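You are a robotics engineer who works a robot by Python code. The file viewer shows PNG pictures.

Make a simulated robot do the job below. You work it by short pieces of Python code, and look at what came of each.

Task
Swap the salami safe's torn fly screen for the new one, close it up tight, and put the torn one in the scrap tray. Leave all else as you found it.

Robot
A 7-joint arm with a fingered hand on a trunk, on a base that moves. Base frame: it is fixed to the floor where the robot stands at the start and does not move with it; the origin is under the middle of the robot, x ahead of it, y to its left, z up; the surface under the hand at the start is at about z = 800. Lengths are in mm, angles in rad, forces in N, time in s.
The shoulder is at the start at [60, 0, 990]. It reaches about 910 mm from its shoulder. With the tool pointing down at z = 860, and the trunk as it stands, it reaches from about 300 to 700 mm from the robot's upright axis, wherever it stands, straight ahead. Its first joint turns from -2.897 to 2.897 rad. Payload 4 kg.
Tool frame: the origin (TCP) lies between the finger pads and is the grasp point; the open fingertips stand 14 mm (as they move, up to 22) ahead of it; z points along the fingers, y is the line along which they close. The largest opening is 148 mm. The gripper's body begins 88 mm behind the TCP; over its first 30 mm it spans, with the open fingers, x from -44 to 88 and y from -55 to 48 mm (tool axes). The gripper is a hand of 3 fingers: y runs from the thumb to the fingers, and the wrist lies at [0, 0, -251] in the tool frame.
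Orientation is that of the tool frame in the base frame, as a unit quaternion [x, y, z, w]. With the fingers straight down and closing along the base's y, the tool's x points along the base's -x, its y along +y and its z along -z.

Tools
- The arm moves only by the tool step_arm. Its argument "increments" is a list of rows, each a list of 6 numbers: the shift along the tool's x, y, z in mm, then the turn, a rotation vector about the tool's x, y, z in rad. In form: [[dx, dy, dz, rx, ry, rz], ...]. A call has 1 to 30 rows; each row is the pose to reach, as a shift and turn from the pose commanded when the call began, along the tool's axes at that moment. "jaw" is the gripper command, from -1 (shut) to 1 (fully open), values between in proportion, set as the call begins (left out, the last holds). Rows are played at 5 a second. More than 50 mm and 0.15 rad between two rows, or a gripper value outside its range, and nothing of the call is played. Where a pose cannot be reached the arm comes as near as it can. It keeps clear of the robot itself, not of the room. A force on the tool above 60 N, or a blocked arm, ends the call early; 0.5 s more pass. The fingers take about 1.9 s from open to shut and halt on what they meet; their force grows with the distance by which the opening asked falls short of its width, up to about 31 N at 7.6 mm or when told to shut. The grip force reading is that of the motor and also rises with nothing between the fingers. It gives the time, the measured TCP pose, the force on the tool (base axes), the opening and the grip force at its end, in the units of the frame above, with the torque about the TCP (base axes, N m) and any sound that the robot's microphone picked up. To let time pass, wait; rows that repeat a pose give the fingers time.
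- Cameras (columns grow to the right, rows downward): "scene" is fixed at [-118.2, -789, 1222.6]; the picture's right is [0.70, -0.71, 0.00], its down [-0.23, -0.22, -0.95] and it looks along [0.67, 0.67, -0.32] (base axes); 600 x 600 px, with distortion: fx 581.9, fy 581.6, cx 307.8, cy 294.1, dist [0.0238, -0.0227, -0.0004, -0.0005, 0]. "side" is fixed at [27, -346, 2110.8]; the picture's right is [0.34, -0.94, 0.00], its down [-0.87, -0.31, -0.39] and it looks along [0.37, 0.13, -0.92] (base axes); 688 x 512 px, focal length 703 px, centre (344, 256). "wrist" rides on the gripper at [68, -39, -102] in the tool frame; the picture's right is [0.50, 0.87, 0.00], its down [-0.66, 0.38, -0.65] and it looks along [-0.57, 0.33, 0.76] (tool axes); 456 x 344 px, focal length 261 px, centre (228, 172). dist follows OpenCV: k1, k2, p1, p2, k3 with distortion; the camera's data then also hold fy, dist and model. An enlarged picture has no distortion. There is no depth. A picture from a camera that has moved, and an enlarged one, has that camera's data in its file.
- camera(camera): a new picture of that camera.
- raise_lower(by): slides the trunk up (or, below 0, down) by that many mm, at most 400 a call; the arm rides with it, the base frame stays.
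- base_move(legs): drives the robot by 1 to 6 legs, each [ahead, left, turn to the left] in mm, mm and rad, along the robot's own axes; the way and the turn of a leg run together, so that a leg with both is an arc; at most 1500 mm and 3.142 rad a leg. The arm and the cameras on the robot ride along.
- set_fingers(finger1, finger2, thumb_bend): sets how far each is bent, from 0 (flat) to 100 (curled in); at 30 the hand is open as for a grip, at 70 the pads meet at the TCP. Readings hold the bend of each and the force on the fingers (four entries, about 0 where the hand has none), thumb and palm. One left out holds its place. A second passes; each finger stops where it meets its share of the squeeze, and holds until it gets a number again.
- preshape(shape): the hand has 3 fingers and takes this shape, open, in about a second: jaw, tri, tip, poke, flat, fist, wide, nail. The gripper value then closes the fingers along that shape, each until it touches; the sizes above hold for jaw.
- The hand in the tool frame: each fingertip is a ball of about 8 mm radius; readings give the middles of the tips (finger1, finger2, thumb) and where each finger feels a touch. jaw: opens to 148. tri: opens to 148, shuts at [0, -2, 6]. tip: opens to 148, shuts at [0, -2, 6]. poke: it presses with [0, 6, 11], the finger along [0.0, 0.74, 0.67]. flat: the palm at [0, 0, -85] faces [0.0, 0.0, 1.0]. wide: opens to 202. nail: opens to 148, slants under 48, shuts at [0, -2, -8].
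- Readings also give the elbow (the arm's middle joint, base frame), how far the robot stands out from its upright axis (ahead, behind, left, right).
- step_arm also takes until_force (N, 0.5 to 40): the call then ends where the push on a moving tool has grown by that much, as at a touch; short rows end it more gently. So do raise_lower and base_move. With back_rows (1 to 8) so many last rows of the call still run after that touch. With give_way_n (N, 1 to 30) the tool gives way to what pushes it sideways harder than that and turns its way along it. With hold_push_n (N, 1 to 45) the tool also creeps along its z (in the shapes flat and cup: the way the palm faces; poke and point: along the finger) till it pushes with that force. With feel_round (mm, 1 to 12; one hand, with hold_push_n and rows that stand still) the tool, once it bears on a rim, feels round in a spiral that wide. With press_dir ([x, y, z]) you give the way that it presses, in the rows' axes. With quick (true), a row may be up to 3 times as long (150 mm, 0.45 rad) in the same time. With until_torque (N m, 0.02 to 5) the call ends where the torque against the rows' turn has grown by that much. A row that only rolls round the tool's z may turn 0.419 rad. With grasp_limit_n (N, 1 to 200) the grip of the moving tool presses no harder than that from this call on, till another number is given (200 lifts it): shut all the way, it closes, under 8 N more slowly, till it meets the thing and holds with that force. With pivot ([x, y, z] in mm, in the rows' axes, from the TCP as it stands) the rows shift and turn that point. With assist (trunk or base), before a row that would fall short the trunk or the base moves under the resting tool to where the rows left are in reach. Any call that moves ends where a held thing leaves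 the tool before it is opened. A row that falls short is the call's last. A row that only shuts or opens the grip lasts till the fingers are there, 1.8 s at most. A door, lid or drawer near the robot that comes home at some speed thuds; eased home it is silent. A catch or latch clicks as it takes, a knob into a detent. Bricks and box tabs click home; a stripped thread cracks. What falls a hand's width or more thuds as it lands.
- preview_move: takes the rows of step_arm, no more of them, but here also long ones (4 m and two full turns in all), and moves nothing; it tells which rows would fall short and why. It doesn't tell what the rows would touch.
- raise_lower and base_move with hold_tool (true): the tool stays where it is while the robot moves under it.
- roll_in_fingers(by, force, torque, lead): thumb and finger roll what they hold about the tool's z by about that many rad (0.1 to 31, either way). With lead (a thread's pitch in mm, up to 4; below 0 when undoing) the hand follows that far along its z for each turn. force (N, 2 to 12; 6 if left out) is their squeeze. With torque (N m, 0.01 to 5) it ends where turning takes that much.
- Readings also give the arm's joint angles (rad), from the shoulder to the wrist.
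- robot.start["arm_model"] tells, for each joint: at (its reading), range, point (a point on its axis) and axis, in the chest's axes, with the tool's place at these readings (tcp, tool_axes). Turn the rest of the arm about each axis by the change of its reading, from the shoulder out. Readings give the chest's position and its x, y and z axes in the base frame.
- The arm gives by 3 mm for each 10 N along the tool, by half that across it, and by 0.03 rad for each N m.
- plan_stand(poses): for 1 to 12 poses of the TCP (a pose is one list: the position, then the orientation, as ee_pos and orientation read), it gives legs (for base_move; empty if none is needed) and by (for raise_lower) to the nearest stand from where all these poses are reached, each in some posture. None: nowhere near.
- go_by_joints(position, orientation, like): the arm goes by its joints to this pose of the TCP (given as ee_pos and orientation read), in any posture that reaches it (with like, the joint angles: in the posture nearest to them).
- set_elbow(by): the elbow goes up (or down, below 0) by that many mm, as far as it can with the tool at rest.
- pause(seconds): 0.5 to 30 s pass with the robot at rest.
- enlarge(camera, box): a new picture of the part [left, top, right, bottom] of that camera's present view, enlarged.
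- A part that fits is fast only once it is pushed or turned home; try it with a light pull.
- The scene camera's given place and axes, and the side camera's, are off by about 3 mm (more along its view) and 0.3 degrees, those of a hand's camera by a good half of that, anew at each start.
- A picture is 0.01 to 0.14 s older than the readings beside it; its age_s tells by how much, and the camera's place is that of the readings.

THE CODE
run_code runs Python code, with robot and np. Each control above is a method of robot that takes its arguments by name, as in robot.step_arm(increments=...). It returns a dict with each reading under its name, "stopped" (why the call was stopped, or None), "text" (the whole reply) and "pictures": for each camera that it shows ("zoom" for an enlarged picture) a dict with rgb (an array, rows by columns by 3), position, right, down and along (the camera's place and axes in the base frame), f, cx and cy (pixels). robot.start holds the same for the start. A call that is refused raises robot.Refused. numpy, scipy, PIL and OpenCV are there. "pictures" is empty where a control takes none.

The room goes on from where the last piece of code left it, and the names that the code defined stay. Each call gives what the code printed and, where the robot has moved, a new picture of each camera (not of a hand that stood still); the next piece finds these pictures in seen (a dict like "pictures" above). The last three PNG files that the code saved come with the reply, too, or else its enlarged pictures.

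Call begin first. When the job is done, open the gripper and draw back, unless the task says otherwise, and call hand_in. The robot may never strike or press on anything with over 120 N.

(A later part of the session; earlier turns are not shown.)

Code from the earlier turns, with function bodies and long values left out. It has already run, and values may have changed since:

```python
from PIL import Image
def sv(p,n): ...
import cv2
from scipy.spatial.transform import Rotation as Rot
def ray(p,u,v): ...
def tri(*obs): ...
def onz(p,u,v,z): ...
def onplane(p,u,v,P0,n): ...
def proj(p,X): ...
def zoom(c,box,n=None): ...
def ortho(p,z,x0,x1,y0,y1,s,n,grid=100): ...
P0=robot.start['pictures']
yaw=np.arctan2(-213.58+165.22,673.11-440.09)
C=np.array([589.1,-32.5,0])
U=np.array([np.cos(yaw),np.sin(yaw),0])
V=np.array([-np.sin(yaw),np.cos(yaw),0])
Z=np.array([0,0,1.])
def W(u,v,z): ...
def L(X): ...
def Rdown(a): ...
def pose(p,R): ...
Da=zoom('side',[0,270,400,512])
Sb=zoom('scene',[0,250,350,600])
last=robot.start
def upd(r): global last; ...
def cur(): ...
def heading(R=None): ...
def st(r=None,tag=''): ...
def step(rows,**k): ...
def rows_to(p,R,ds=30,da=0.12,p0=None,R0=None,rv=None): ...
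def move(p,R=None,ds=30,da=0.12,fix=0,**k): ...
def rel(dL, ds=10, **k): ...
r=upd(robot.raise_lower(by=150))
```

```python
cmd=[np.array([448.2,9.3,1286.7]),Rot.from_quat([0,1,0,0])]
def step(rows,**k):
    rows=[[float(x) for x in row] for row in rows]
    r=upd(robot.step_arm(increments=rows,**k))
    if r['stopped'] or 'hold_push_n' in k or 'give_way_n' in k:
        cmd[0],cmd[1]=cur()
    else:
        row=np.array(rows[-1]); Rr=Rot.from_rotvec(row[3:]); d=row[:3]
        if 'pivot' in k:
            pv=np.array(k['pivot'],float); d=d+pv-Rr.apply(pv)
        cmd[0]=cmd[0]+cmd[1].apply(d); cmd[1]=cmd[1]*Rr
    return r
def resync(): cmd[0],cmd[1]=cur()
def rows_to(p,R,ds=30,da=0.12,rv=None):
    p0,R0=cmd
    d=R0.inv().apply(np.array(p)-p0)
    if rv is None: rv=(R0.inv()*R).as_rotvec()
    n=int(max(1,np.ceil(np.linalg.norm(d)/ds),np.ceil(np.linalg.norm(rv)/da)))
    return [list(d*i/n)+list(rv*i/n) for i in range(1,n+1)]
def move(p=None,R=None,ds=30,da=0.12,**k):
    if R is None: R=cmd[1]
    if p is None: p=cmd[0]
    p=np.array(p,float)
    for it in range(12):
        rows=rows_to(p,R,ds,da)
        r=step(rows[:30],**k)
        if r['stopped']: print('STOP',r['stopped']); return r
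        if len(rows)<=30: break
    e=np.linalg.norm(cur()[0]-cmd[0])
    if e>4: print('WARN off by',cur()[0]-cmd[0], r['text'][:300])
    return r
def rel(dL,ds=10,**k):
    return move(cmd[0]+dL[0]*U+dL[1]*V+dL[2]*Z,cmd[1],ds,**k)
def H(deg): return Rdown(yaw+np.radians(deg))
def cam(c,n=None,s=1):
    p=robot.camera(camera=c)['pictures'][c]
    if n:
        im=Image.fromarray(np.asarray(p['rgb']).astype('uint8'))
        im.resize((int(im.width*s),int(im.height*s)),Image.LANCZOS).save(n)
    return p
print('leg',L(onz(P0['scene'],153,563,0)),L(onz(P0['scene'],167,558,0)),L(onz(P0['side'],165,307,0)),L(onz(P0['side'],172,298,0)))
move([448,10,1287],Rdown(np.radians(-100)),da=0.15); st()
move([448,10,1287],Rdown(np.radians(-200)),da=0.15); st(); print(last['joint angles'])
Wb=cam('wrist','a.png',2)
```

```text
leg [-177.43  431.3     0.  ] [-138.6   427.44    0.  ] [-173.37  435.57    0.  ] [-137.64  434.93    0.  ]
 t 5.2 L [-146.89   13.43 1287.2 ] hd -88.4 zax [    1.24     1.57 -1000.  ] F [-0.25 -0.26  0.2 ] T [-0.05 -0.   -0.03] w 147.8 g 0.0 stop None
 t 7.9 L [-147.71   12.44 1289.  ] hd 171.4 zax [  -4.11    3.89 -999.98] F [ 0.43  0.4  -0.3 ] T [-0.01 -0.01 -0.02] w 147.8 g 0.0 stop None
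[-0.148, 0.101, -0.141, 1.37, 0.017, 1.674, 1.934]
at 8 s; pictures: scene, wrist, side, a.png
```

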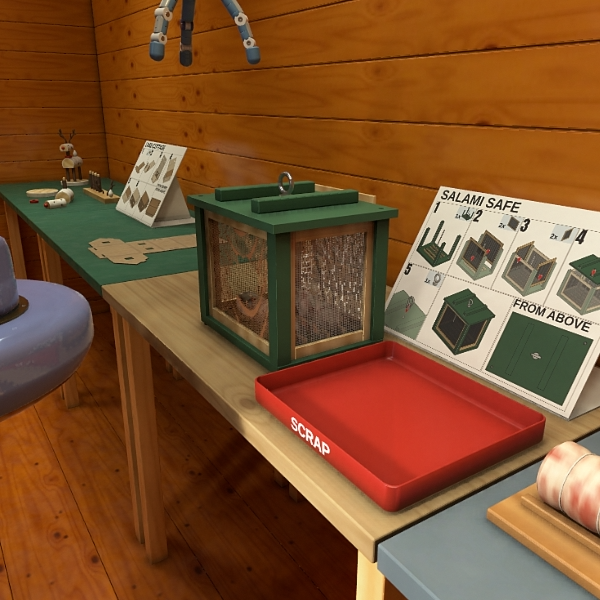

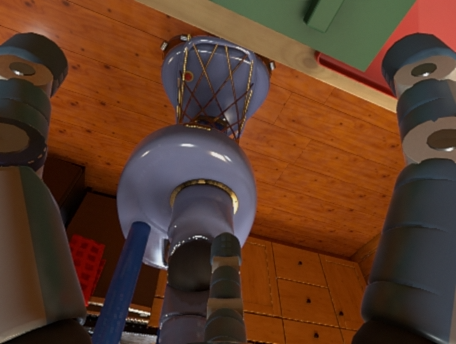

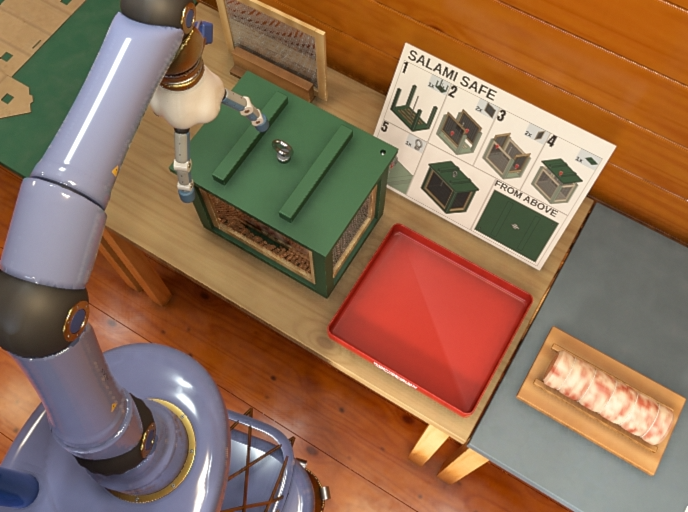

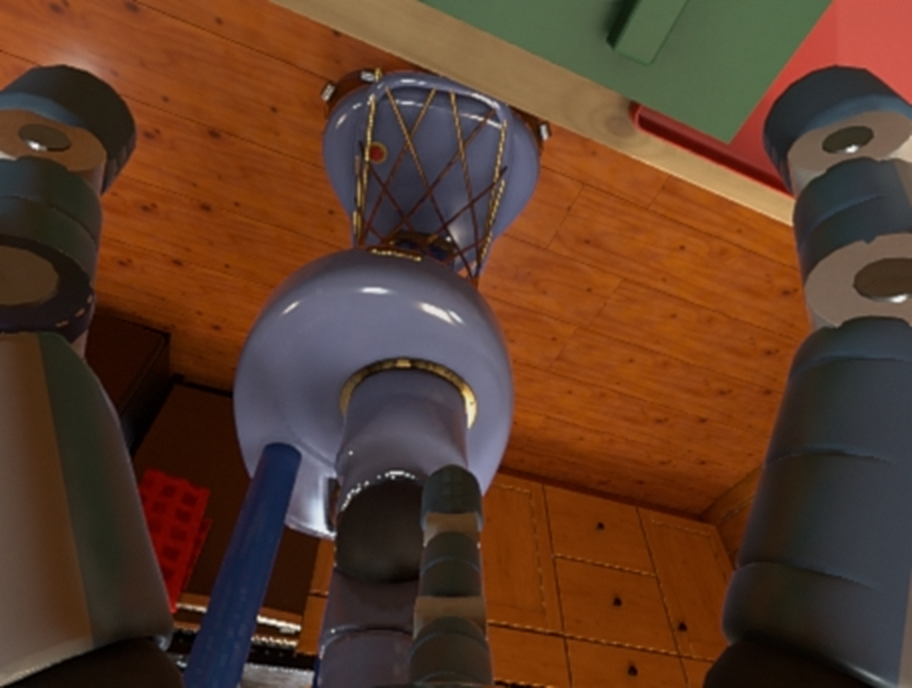

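```python
move([448,10,1287],Rdown(np.radians(-100)),da=0.15)
move([448,10,1287],Rdown(0),da=0.15)
r=upd(robot.base_move(legs=[[0,0,float(yaw)],[120,205,0]])); resync(); print(r['text']); print(L(r['chest position']))
```

```text
time: 16.2
ee_pos: [598.8, 95.8, 1288.5]
orientation: [0.102, 0.995, 0.003, 0.0]
wrist_force: [-0.1, -0.3, 0.2]
wrist_torque: [-0.04, 0.02, -0.04]
width: 147.8
grasp_force: 0.0
shape: jaw
bend: [30.0, 30.0, 30.0]
finger forces: [0.0, 0.1, 0.0, 0.1, 0.1, 0.0]
fingertips: [[70.7, 41.2, 6.1], [-71.4, 40.8, 6.7], [-0.2, -82.0, 5.5]]
joint angles: [0.017, 0.101, 0.045, 1.37, 0.0, 1.67, -1.543]
elbow: [286.0, 148.1, 1471.6]
trunk travel left (down, up): [-574.0, 16.0]
robot x, y, heading: [161.3, 177.6, -0.205]
stands out: [531.0, 315.0, 305.0, 303.0]
chest position: [158.0, 176.5, 1137.6]
chest axes: [[0.9788, -0.2046, -0.0001], [0.2046, 0.9788, -0.0003], [0.0001, 0.0003, 1.0]]
[-464.58  117.04 1137.6 ]
at 16 s; pictures: scene, wrist, side
```

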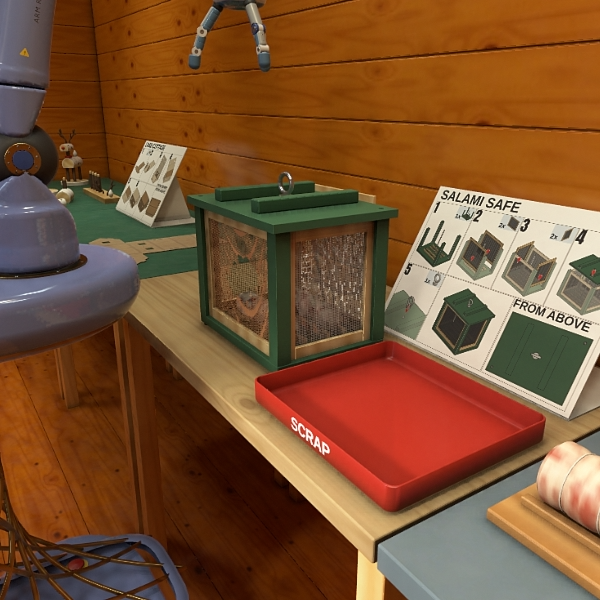

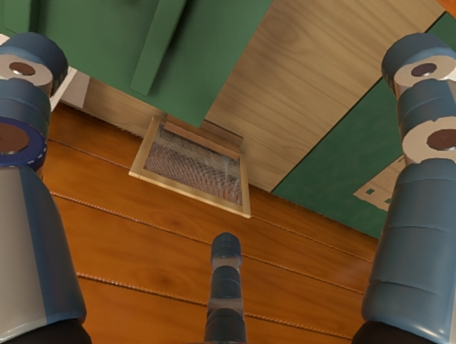

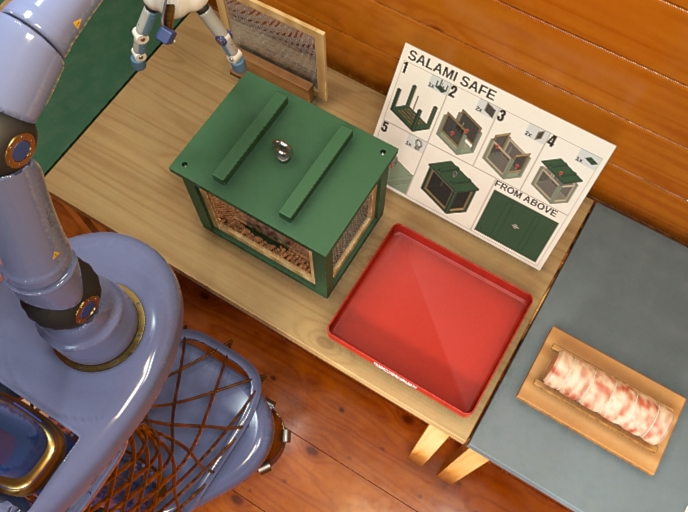

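```python
r=upd(robot.base_move(legs=[[78,0,0]],until_force=10)); resync(); print(r['stopped'],L(r['chest position']),r['stands out'])
def prev(p,R):
    d=cmd[1].inv().apply(np.array(p)-cmd[0]); rv=(cmd[1].inv()*R).as_rotvec()
    return robot.preview_move(increments=[[float(x) for x in list(d)+list(rv)]])['text'].split('\n')[0]
for nm,p,R in [('ring',W(0,0,1085),H(0)),('lid down',W(60,410,823),H(0)),('ring down',W(-130,400,835),H(0)),('old',W(-100,0,1020),H(-90)),('old up',W(-100,0,1290),H(-90)),('new',W(289,233,1008),H(-90)),('new up',W(289,233,1070),H(-90)),('tray',W(-40,-343,1050),H(-90))]:
    print(nm,prev(p,R))
```

```text
None [-385.89  117.33 1138.8 ] [531.0, 325.0, 305.0, 302.0]
ring every row is in reach
lid down every row is in reach
ring down every row is in reach
old every row is in reach
old up every row is in reach
new every row is in reach
new up every row is in reach
tray every row is in reach
at 19 s; pictures: scene, wrist, side
```

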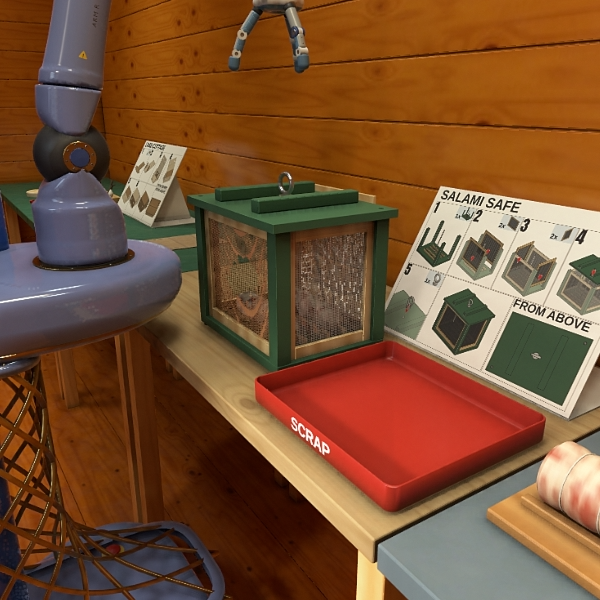

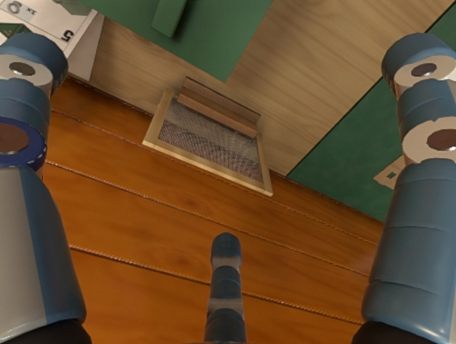

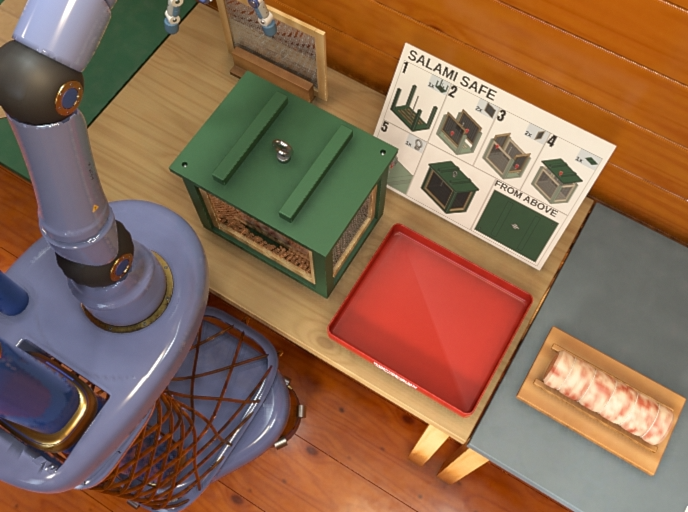

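```python
REF_S=zoom('scene',[180,160,410,390]); REF_S2=zoom('scene',[255,160,315,220]); REF_D=zoom('side',[160,60,410,300]); REF_S3=zoom('scene',[180,170,300,290]); REF_S4=zoom('scene',[290,170,410,290]); REF_D2=zoom('side',[243,120,323,180])
move(W(0,0,1200),H(0)); move(W(0,0,1115),H(0)); st(); print(last['joint angles'])
def wz(X,half=50,n=None):
    p=cam('wrist'); u,v=proj(p,X)
    u=min(max(u,half*456/344),456-half*456/344); v=min(max(v,half),344-half)
    return zoom('wrist',[round(u-half*456/344),round(v-half),round(u+half*456/344),round(v+half)],n)
RV={}
for h in [0,-90,-180]:
    move(W(0,0,1115),H(h),da=0.15); st()
    RV[h]=wz(W(0,0,1070),60)
Image.fromarray(np.hstack([RV[h]['rgb'] for h in RV]).astype('uint8')).resize((456*3*3//2,344*3//2),Image.LANCZOS).save('a.png')
print(RV[0]['rgb'].shape)
```

```text
t 21.3 L [  -1.22    0.46 1115.4 ] hd 0.0 zax [   4.18   -1.58 -999.99] F [ 1.16 -0.17  0.5 ] T [ 0.02 -0.02 -0.01] w 147.8 g 0.0 stop None
[0.202, 0.003, -0.138, 2.021, -0.002, 1.115, -1.913]
 t 21.5 L [  -0.91    0.42 1115.5 ] hd 0.0 zax [   4.18   -1.58 -999.99] F [-0.82  0.03  0.9 ] T [-0.01  0.01 -0.01] w 147.8 g 0.1 stop None
 t 24.1 L [  -0.6    -0.53 1115.  ] hd -90.1 zax [   3.39   -5.34 -999.98] F [-0.08  0.39  0.2 ] T [-0.02  0.01  0.  ] w 147.8 g 0.1 stop None
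 t 26.7 L [  -0.31   -0.47 1114.7 ] hd 180.0 zax [   -0.2      1.99 -1000.  ] F [-0.51 -0.    1.  ] T [-0.03  0.01 -0.01] w 147.8 g 0.0 stop None
(344, 456, 3)
at 27 s; pictures: scene, wrist, side
```

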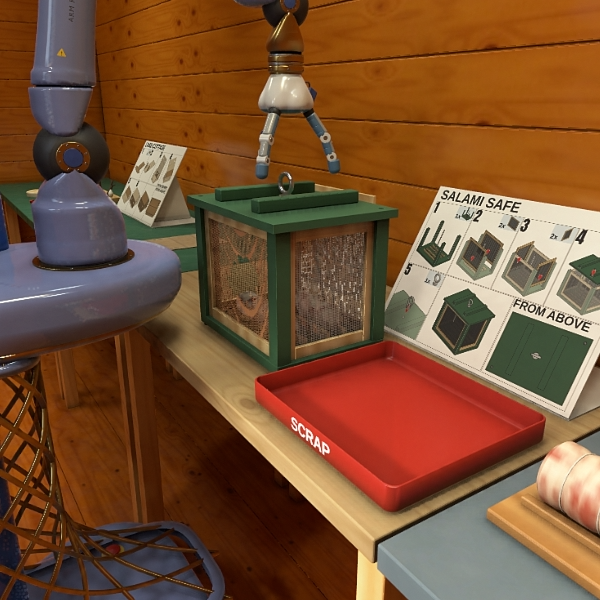

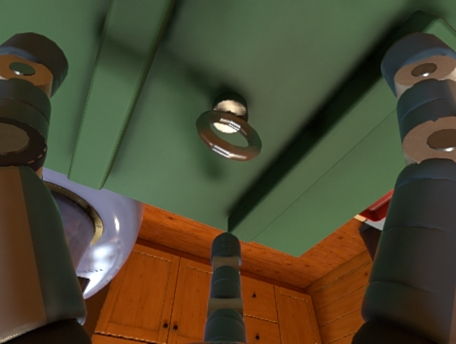

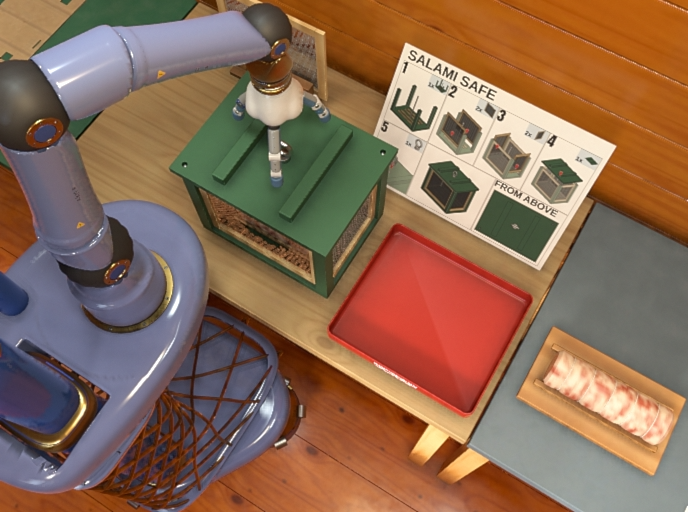

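View /workdir/runs/start0/a.png

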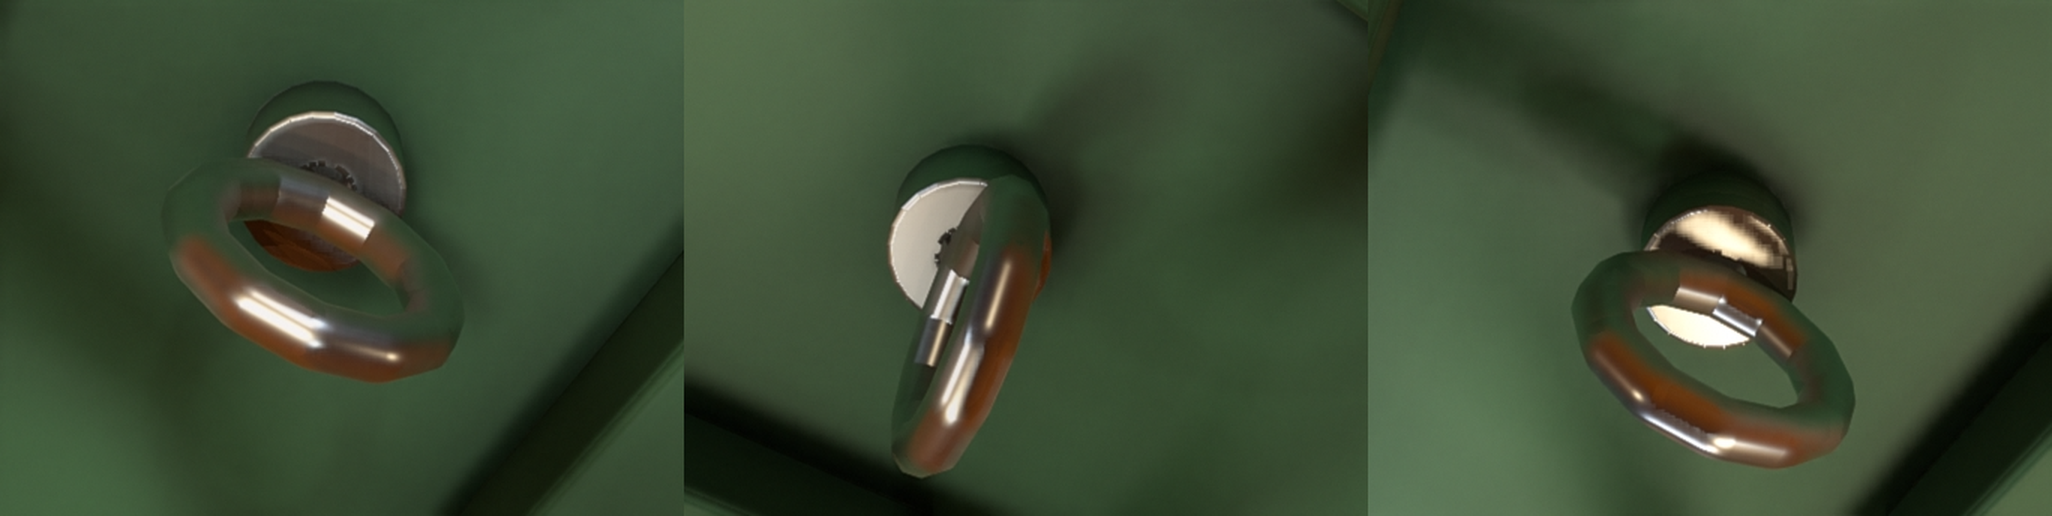

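```python
import os
_n=[0]
def out(im,tag='o'):
    _n[0]+=1
    if not isinstance(im,Image.Image): im=Image.fromarray(np.asarray(im).astype('uint8'))
    im.save(f'{tag}{_n[0]}.png')
def draw(p,polys=(),pts=(),s=2):
    im=cv2.resize(np.asarray(p['rgb']).astype('uint8'),None,fx=s,fy=s,interpolation=cv2.INTER_CUBIC)
    for poly in polys:
        q=np.array([(proj(p,X))*s-0.5 for X in poly])
        cv2.polylines(im,[np.round(q*16).astype('int32')],False,(0,255,255),1,cv2.LINE_AA,4)
    for X in pts:
        q=proj(p,X)*s-0.5; cv2.drawMarker(im,(int(round(q[0])),int(round(q[1]))),(255,0,255),0,10,1)
    return im
def circ(u,v,z,r): return [W(u+r*np.cos(t),v+r*np.sin(t),z) for t in np.linspace(0,2*np.pi,40)]
for h in RV: out(draw(RV[h],[circ(0,0,1046.5,10),[W(0,0,1046.5),W(0,0,1100)]]))
```

```text
at 27 s; pictures: o1.png, o2.png, o3.png
```

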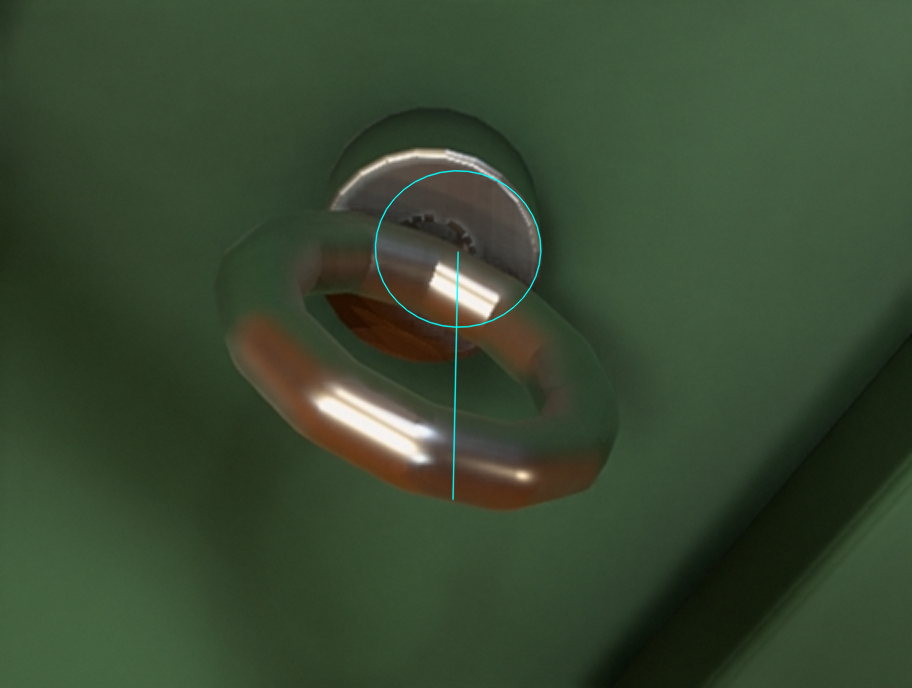

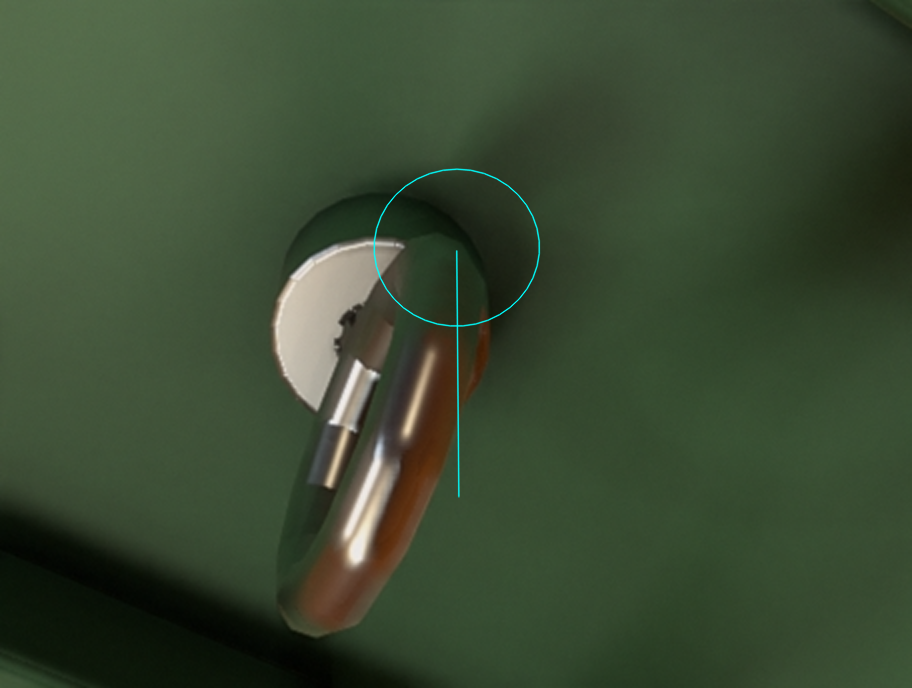

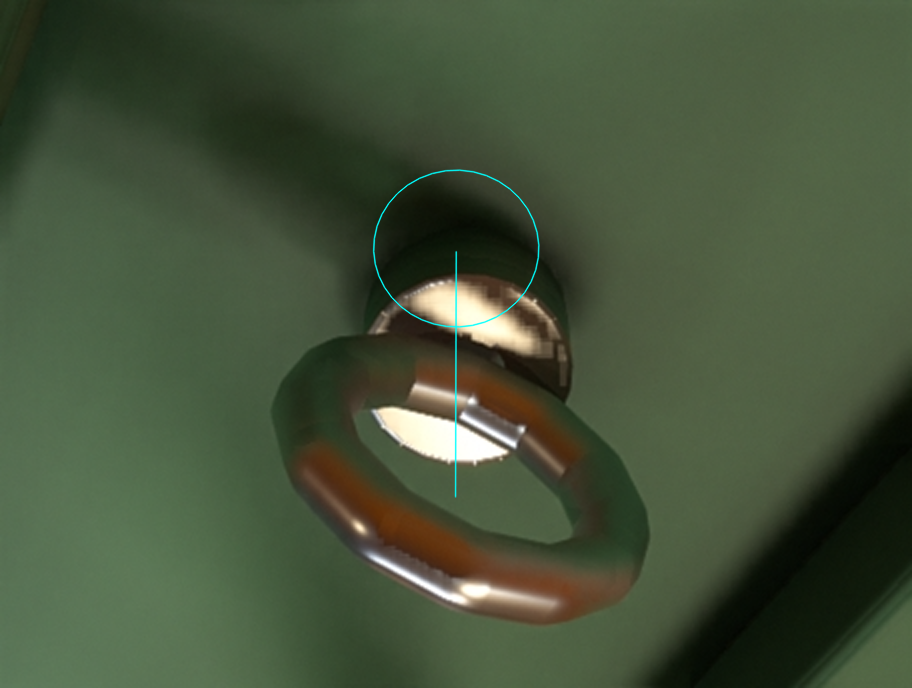

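```python
obs=[(RV[0],433/2,255/2),(RV[-90],381/2,337/2),(RV[-180],467/2,368/2)]
X,e=tri(*obs); print(L(X),e)
for o in obs: print(L(onz(*o,1060)))
obs=[(RV[0],420/2,358/2),(RV[-180],461/2,479/2)]
X,e=tri(*obs); print('ring ctr',L(X),e)
out(cv2.resize(np.asarray(REF_S2['rgb']).astype('uint8'),None,fx=1,fy=1))
print(L(onplane(REF_S2,310,112,W(-7,-2,0),U)))
print(RV[0]['f'],REF_S2['f'])
```

```text
[  -5.54   -5.67 1063.18] [0.5, 1.2, 1.2]
[  -3.72   -5.22 1060.  ]
[  -5.45   -8.25 1060.  ]
[  -6.6    -5.29 1060.  ]
ring ctr [  -5.2    -5.24 1085.95] [1.4, 1.4]
[  -7.    -17.81 1103.04]
749.3 5828.1
at 27 s; pictures: o4.png
```

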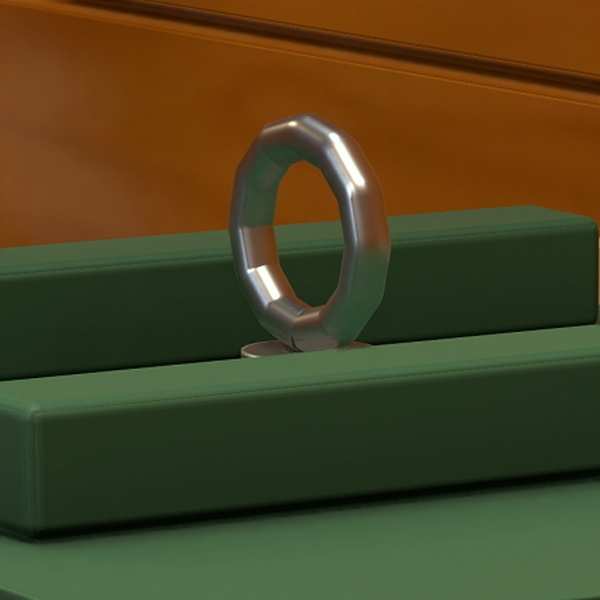

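```python
RC=np.array([-5.4,-5.7])
def bestz(p,uv,off):
    # height at which the pixel's ray passes 'off' mm from the rod axis toward the camera
    c=L(p['position'])[:2]-RC; c/=np.linalg.norm(c)
    n=c[0]*U+c[1]*V
    return L(onplane(p,*uv,W(*(RC+off*c),0),n))
print(bestz(RV[0],(433/2,107/2),12),bestz(RV[0],(433/2,149/2),12))
print(bestz(RV[-180],(467/2,229/2),12),bestz(RV[-180],(467/2,274/2),12))
print(bestz(RV[-90],(381/2,193/2),12),bestz(RV[-90],(381/2,239/2),12))
for p,a,b in [(RV[0],(218,275),(618,440)),(RV[-180],(272,400),(648,552))]:
    A=L(onz(p,a[0]/2,a[1]/2,1084));B=L(onz(p,b[0]/2,b[1]/2,1084));print(A,B,np.linalg.norm(A-B),np.degrees(np.arctan2(*(B-A)[[1,0]])))
print(L(onz(RV[-90],430/2,250/2,1084)),L(onz(RV[-90],318/2,620/2,1092)))
move(W(*RC,1170),H(-90),da=0.15)
r=step([[0]*6],jaw=-0.676); print(r['text'])
zoom('scene',[225,50,345,170],'a.png')
```

```text
[ -15.65  -12.04 1052.64] [ -15.76  -11.8  1064.58]
[   4.5     1.12 1050.21] [   4.47    1.17 1062.12]
[ -12.43    4.25 1053.1 ] [ -12.05    4.43 1065.22]
[  -1.62  -26.96 1084.  ] [  -5.56   16.24 1084.  ] 43.37890927380639 95.22244146461871
[  -8.33   16.74 1084.  ] [  -4.85  -27.14 1084.  ] 44.01615819330291 -85.462221055472
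[ -10.94   13.53 1084.  ] [  -2.51  -25.7  1092.  ]
time: 32.2
ee_pos: [581.1, -37.0, 1169.3]
orientation: [0.776, 0.631, 0.0, 0.003]
wrist_force: [0.2, 0.1, 0.1]
mean force: [0.02, -0.02, -0.02]
wrist_torque: [0.0, -0.02, 0.01]
width: 24.5
grasp_force: 0.1
shape: jaw
bend: [65.0, 65.0, 63.0]
finger forces: [0.1, 0.1, 0.0, 0.0, 0.0, 0.0]
fingertips: [[16.7, 9.4, 5.3], [-14.5, 8.6, 5.2], [0.2, -19.5, 5.3]]
joint angles: [0.178, -0.049, -0.18, 1.902, -0.01, 1.283, -0.354]
elbow: [309.7, 136.4, 1476.4]
joints allow a turn about the tool's z of: [3.316, -2.618]
trunk travel left (down, up): [-574.0, 16.0]
robot x, y, heading: [237.7, 161.3, -0.206]
stands out: [428.0, 325.0, 305.0, 302.0]
chest position: [235.4, 159.0, 1139.5]
chest axes: [[0.9788, -0.2046, 0.0], [0.2046, 0.9788, 0.0], [0.0, 0.0, 1.0]]
at 32 s; pictures: scene, wrist, side, a.png
```

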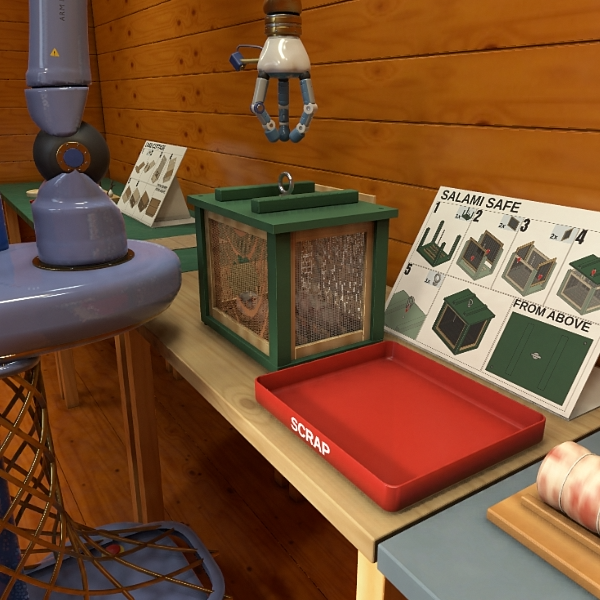

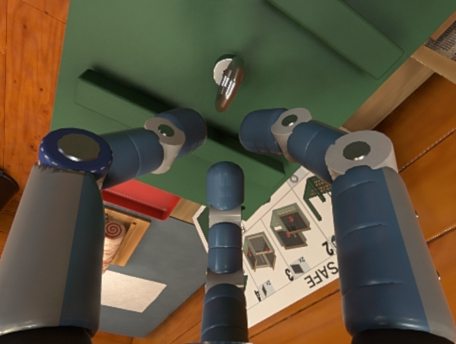

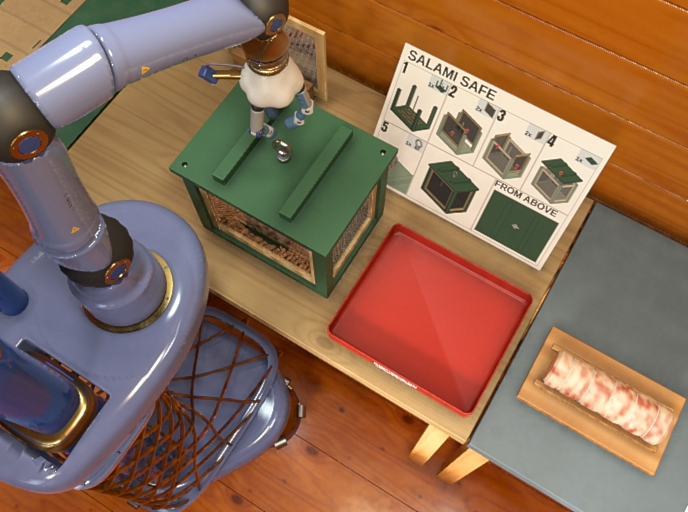

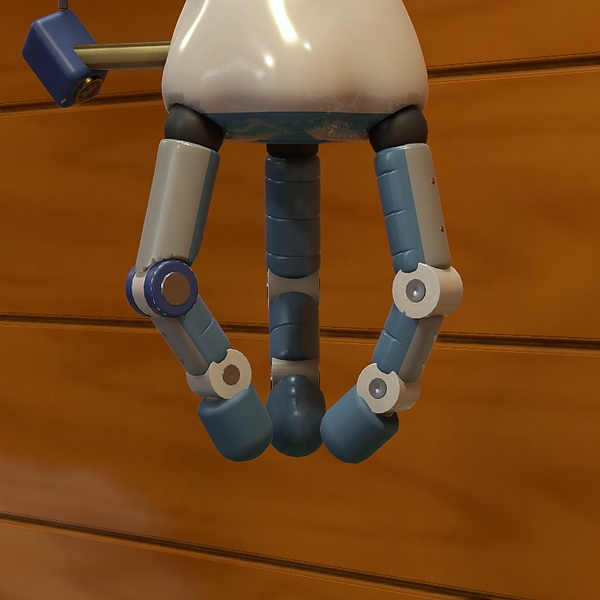

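```python
def jw(w): return float(np.clip(-1+2*w/148,-1,1))
def turn(deg,dz=0,da=0.3,**k):
    # turn heading by deg (ccw from above), rising by dz
    a=np.radians(deg); n=int(np.ceil(abs(a)/da))
    rows=[[0,0,-dz*i/n,0,0,-a*i/n] for i in range(1,n+1)]
    assert n<=30
    return step(rows,**k)
def hold(n=3,**k): return step([[0]*6]*n,**k)
def fing(r=None):
    r=r or last; print('  tips',r['fingertips'],'ff',r['finger forces'],'bend',r['bend'],[ (k,r[k]) for k in r if 'touch' in k or 'sound' in k or 'mean' in k])
hold(1,jaw=jw(48)); fing()
turn(-175); move(W(*RC,1170),H(-265)); st(); print(last['joint angles'])
move(W(*RC,1085),ds=15); st()
r=rel([0,0,-30],ds=1.5,until_force=2.5); st(); fing(); print(r['text'])
```

```text
tips [[27.4, 15.8, 6.1], [-27.2, 15.8, 6.1], [0.0, -32.2, 5.7]] ff [0.0, 0.0, 0.1, 0.0, 0.0, 0.0] bend [57.0, 57.0, 57.0] [('mean force', [0.07, 0.01, 0.33])]
 t 35.9 L [  -6.15   -6.28 1169.3 ] hd 95.0 zax [   0.78    4.41 -999.99] F [ 0.69 -0.88  0.3 ] T [0.01 0.01 0.03] w 47.0 g 0.1 stop None
[0.255, -0.042, -0.108, 1.895, -0.002, 1.288, 2.69]
 t 37.6 L [  -6.27   -6.2  1085.8 ] hd 95.1 zax [   0.78    4.4  -999.99] F [ 0.39  0.59 -0.7 ] T [-0.01 -0.    0.01] w 47.0 g 0.2 stop None
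STOP stopped in row 13: the force on the tool changed by as much as was asked; the commanded pose now lies on the row's line, as far along as the tool got
 t 40.6 L [  -6.05   -6.77 1068.7 ] hd 95.1 zax [   -0.41     2.8  -1000.  ] F [ 0.26 -0.76  0.1 ] T [-0.02 -0.    0.02] w 47.3 g 0.0 stop stopped in row 13: the force on the tool changed by as much as was asked; the commanded pose now lies on the row's line, as far along as the tool got
  tips [[27.4, 15.8, 6.1], [-27.2, 15.8, 6.1], [0.0, -32.2, 5.7]] ff [0.5, 0.2, 0.0, 0.0, 0.0, 0.0] bend [57.0, 57.0, 57.0] [('touch', [[27.2, 15.8, 15.0], None, None])]
time: 40.6
ee_pos: [581.8, -37.9, 1068.7]
orientation: [-0.665, 0.747, 0.001, 0.001]
wrist_force: [0.1, -0.8, 0.1]
wrist_torque: [-0.02, 0.0, 0.02]
width: 47.3
grasp_force: 0.0
shape: jaw
bend: [57.0, 57.0, 57.0]
finger forces: [0.5, 0.2, 0.0, 0.0, 0.0, 0.0]
fingertips: [[27.4, 15.8, 6.1], [-27.2, 15.8, 6.1], [0.0, -32.2, 5.7]]
touch: [[27.2, 15.8, 15.0], -, -]
joint angles: [0.257, 0.058, -0.113, 2.115, 0.01, 0.97, 2.676]
elbow: [341.4, 121.0, 1474.3]
joints allow a turn about the tool's z of: [0.349, -5.585]
trunk travel left (down, up): [-574.0, 16.0]
robot x, y, heading: [237.7, 161.3, -0.206]
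stands out: [452.0, 325.0, 305.0, 302.0]
chest position: [235.3, 159.0, 1139.5]
chest axes: [[0.9788, -0.2046, 0.0], [0.2046, 0.9788, 0.0], [0.0, 0.0, 1.0]]
stopped in row 13: the force on the tool changed by as much as was asked; the commanded pose now lies on the row's line, as far along as the tool got
at 41 s; pictures: scene, wrist, side
```

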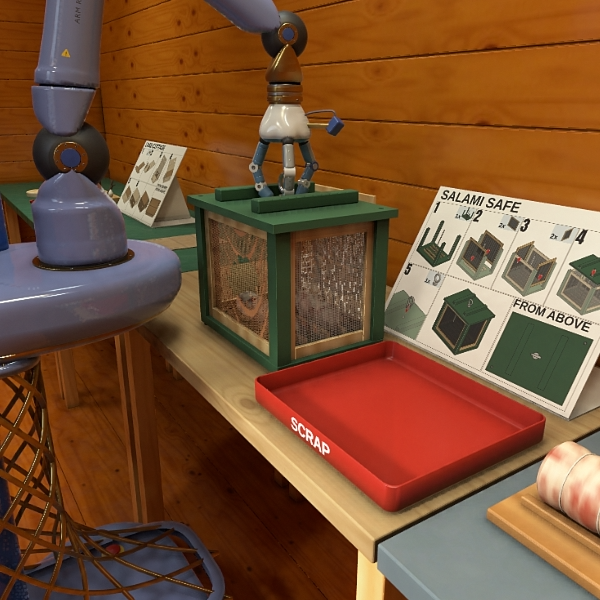

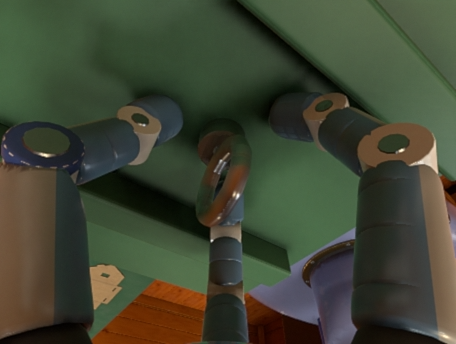

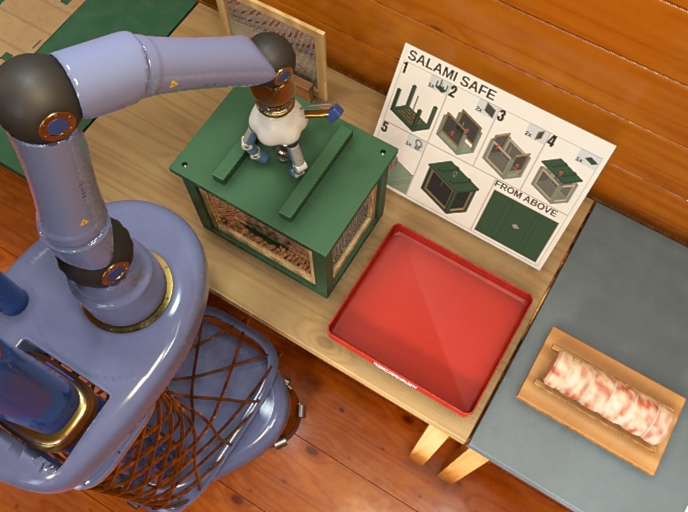

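```python
ZL=1053.5
move(W(*RC,1068.8),H(-265))
r=hold(8,jaw=-1,grasp_limit_n=5); r=hold(4); st(); fing()
out(draw(wz(W(*RC,1075),70)))
```

```text
t 44.9 L [  -4.64   -3.72 1070.  ] hd 95.1 zax [   0.83   -5.6  -999.98] F [3.   0.32 0.1 ] T [ 0.01 -0.08  0.  ] w 18.6 g 5.3 stop None
  tips [[15.8, 8.3, 5.9], [-13.9, 8.2, 5.5], [-0.7, -16.7, 6.4]] ff [3.6, 3.5, 0.1, 0.1, 6.8, 0.0] bend [65.0, 65.0, 65.0] [('mean force', [2.18, -0.47, 0.23]), ('touch', [[10.2, 6.9, 6.3], [-9.2, 5.2, 6.0], [0.2, -12.8, 8.0]])]
at 45 s; pictures: scene, wrist, side, o5.png
```

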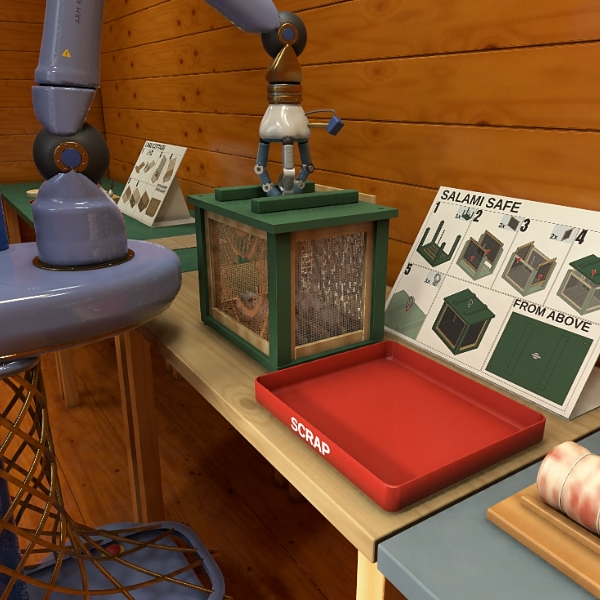

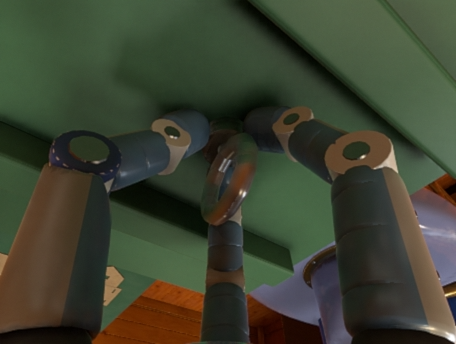

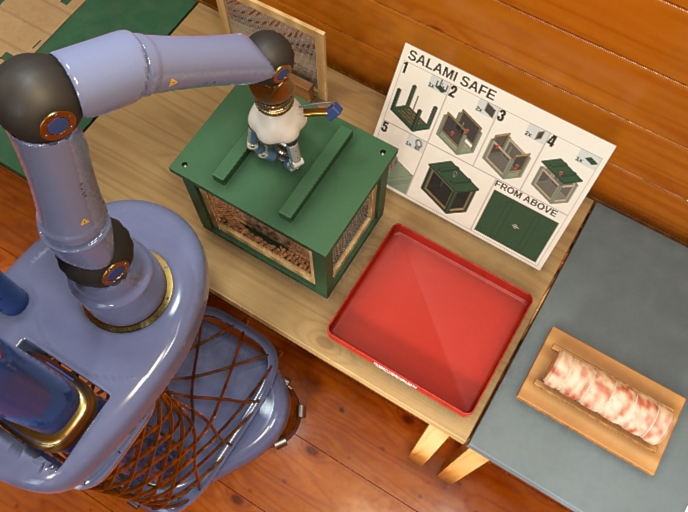

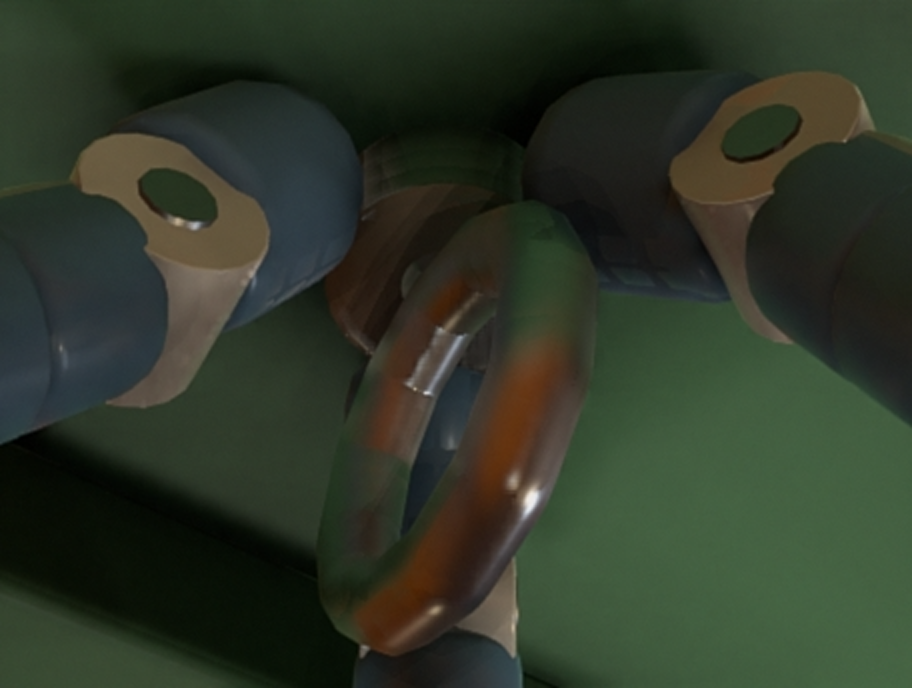

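```python
def FT(r=None):
    r=r or last; R=Rot.from_quat(r['orientation']); f=r.get('mean force',r['wrist_force'])
    return R.inv().apply(f),R.inv().apply(r['wrist_torque'])
for g in [10,16]:
    r=hold(5,jaw=-1,grasp_limit_n=g); r=hold(4); st(); fing(); print('  tool F,T',FT())
```

```text
t 46.9 L [  -4.66   -3.62 1069.6 ] hd 95.1 zax [   0.83   -5.6  -999.98] F [2.98 0.41 0.  ] T [ 0.   -0.06  0.03] w 19.3 g 10.6 stop None
  tips [[14.6, 8.1, 5.1], [-14.2, 7.5, 5.3], [-0.7, -16.7, 6.4]] ff [7.9, 7.0, 0.1, 0.0, 11.1, 0.0] bend [65.0, 66.0, 65.0] [('mean force', [2.68, -0.29, 0.03]), ('touch', [[10.2, 6.1, 4.6], [-9.1, 5.3, 5.1], [0.8, -12.0, 5.9]])]
  tool F,T (array([-0.02, -2.7 , -0.03]), array([ 0.06,  0.  , -0.03]))
 t 48.9 L [  -4.76   -3.64 1069.6 ] hd 95.1 zax [    0.41    -2.8  -1000.  ] F [ 2.05  0.94 -0.2 ] T [ 0.01 -0.03  0.  ] w 18.8 g 16.2 stop None
  tips [[14.6, 8.1, 5.1], [-14.1, 7.0, 4.6], [-0.7, -16.7, 6.4]] ff [13.4, 12.2, 0.0, 0.0, 16.0, 0.0] bend [65.0, 66.0, 65.0] [('mean force', [2.43, 0.0, 0.09]), ('touch', [[11.2, 5.4, 4.4], [-8.8, 3.8, 4.8], [1.8, -11.9, 5.6]])]
  tool F,T (array([-0.28, -2.41, -0.09]), array([ 0.03, -0.  ,  0.  ]))
at 49 s; pictures: scene, wrist, side
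```

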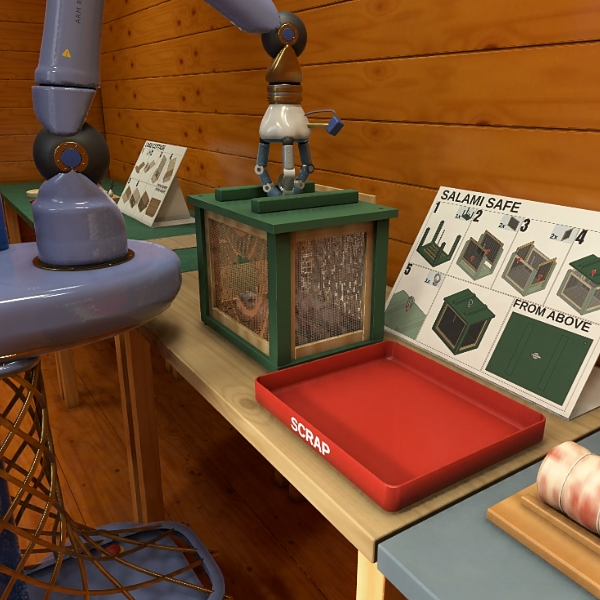

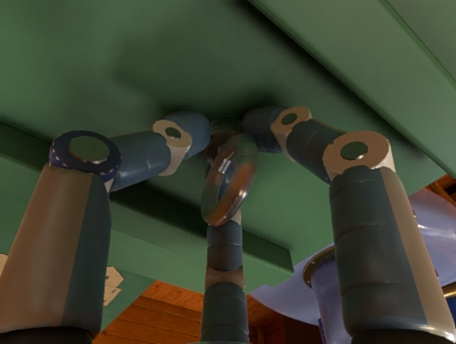

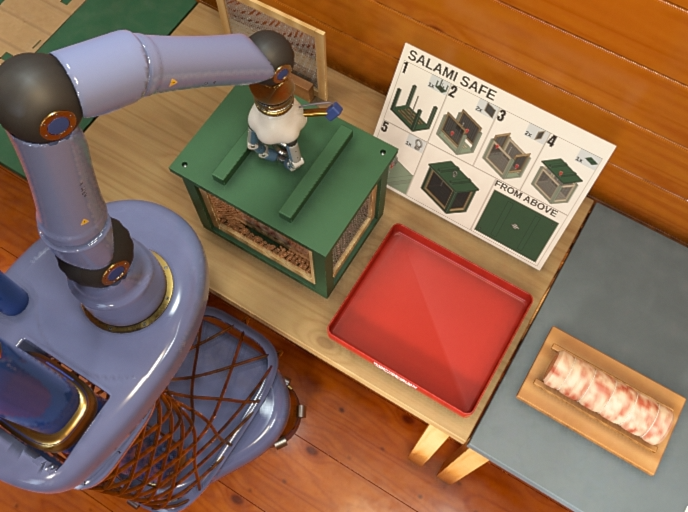

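```python
r=hold(5,jaw=-1,grasp_limit_n=25); fing()
for i in range(12):
    r=turn(1.5 if i<8 else 6,da=0.06); f,t=FT(); print(i,'hd %.1f cmd %.1f'%(np.degrees(heading()-yaw),np.degrees(heading(cmd[1])-yaw)),f,t,r['stopped'],r.get('sound'))
    if abs(t[2])>0.9 or np.linalg.norm(f)>12: break
st(); fing()
```

```text
tips [[14.6, 8.1, 5.1], [-13.3, 6.9, 5.1], [0.1, -16.4, 5.0]] ff [22.0, 20.6, 0.0, 0.1, 24.5, 0.1] bend [66.0, 67.0, 65.0] [('mean force', [2.94, 0.58, 0.21]), ('touch', [[11.6, 5.8, 4.6], [-7.8, 4.3, 5.1], [0.2, -12.9, 5.3]])]
0 hd 96.3 cmd 96.5 [-1.11 -2.21  0.19] [ 0.03 -0.03 -0.08] None None
1 hd 97.9 cmd 98.0 [-1.44 -2.11 -0.71] [ 0.05  0.02 -0.07] None None
2 hd 99.5 cmd 99.5 [-2.01 -2.82 -0.01] [ 0.04 -0.    0.01] None None
3 hd 100.8 cmd 101.0 [-1.73 -2.07 -0.51] [ 0.03 -0.01  0.  ] None None
4 hd 102.4 cmd 102.5 [-1.58 -1.92  0.3 ] [0.03 0.   0.02] None None
5 hd 103.8 cmd 104.0 [-0.8  -2.83  0.19] [0.05 0.01 0.06] None None
6 hd 105.1 cmd 105.5 [-2.47 -2.25 -1.  ] [ 0.06 -0.05  0.07] None None
7 hd 106.5 cmd 107.0 [-0.86 -2.89 -0.79] [ 0.05 -0.01  0.02] None None
8 hd 112.8 cmd 113.0 [-2.83 -1.16 -0.41] [ 0.02 -0.02  0.02] None None
9 hd 118.7 cmd 119.0 [-2.93 -2.04  0.8 ] [0.03 0.01 0.05] None None
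10 hd 124.4 cmd 125.0 [-2.77 -0.62  0.61] [ 0.04 -0.    0.01] None None
11 hd 130.7 cmd 131.0 [-2.18 -1.43  0.4 ] [ 0.02 -0.01  0.05] None None
 t 56.4 L [  -6.8    -3.66 1068.3 ] hd 130.7 zax [    0.     0. -1000.] F [-0.33  2.59 -0.4 ] T [ 0.02 -0.01 -0.05] w 18.9 g 24.6 stop None
  tips [[14.9, 7.8, 5.7], [-12.8, 6.3, 4.8], [0.1, -16.4, 5.0]] ff [26.4, 20.1, 0.1, 0.1, 22.7, 0.1] bend [65.0, 67.0, 65.0] [('touch', [[11.3, 5.8, 5.2], [-7.8, 5.6, 4.8], [0.6, -10.9, 5.5]])]
at 56 s; pictures: scene, wrist, side
```

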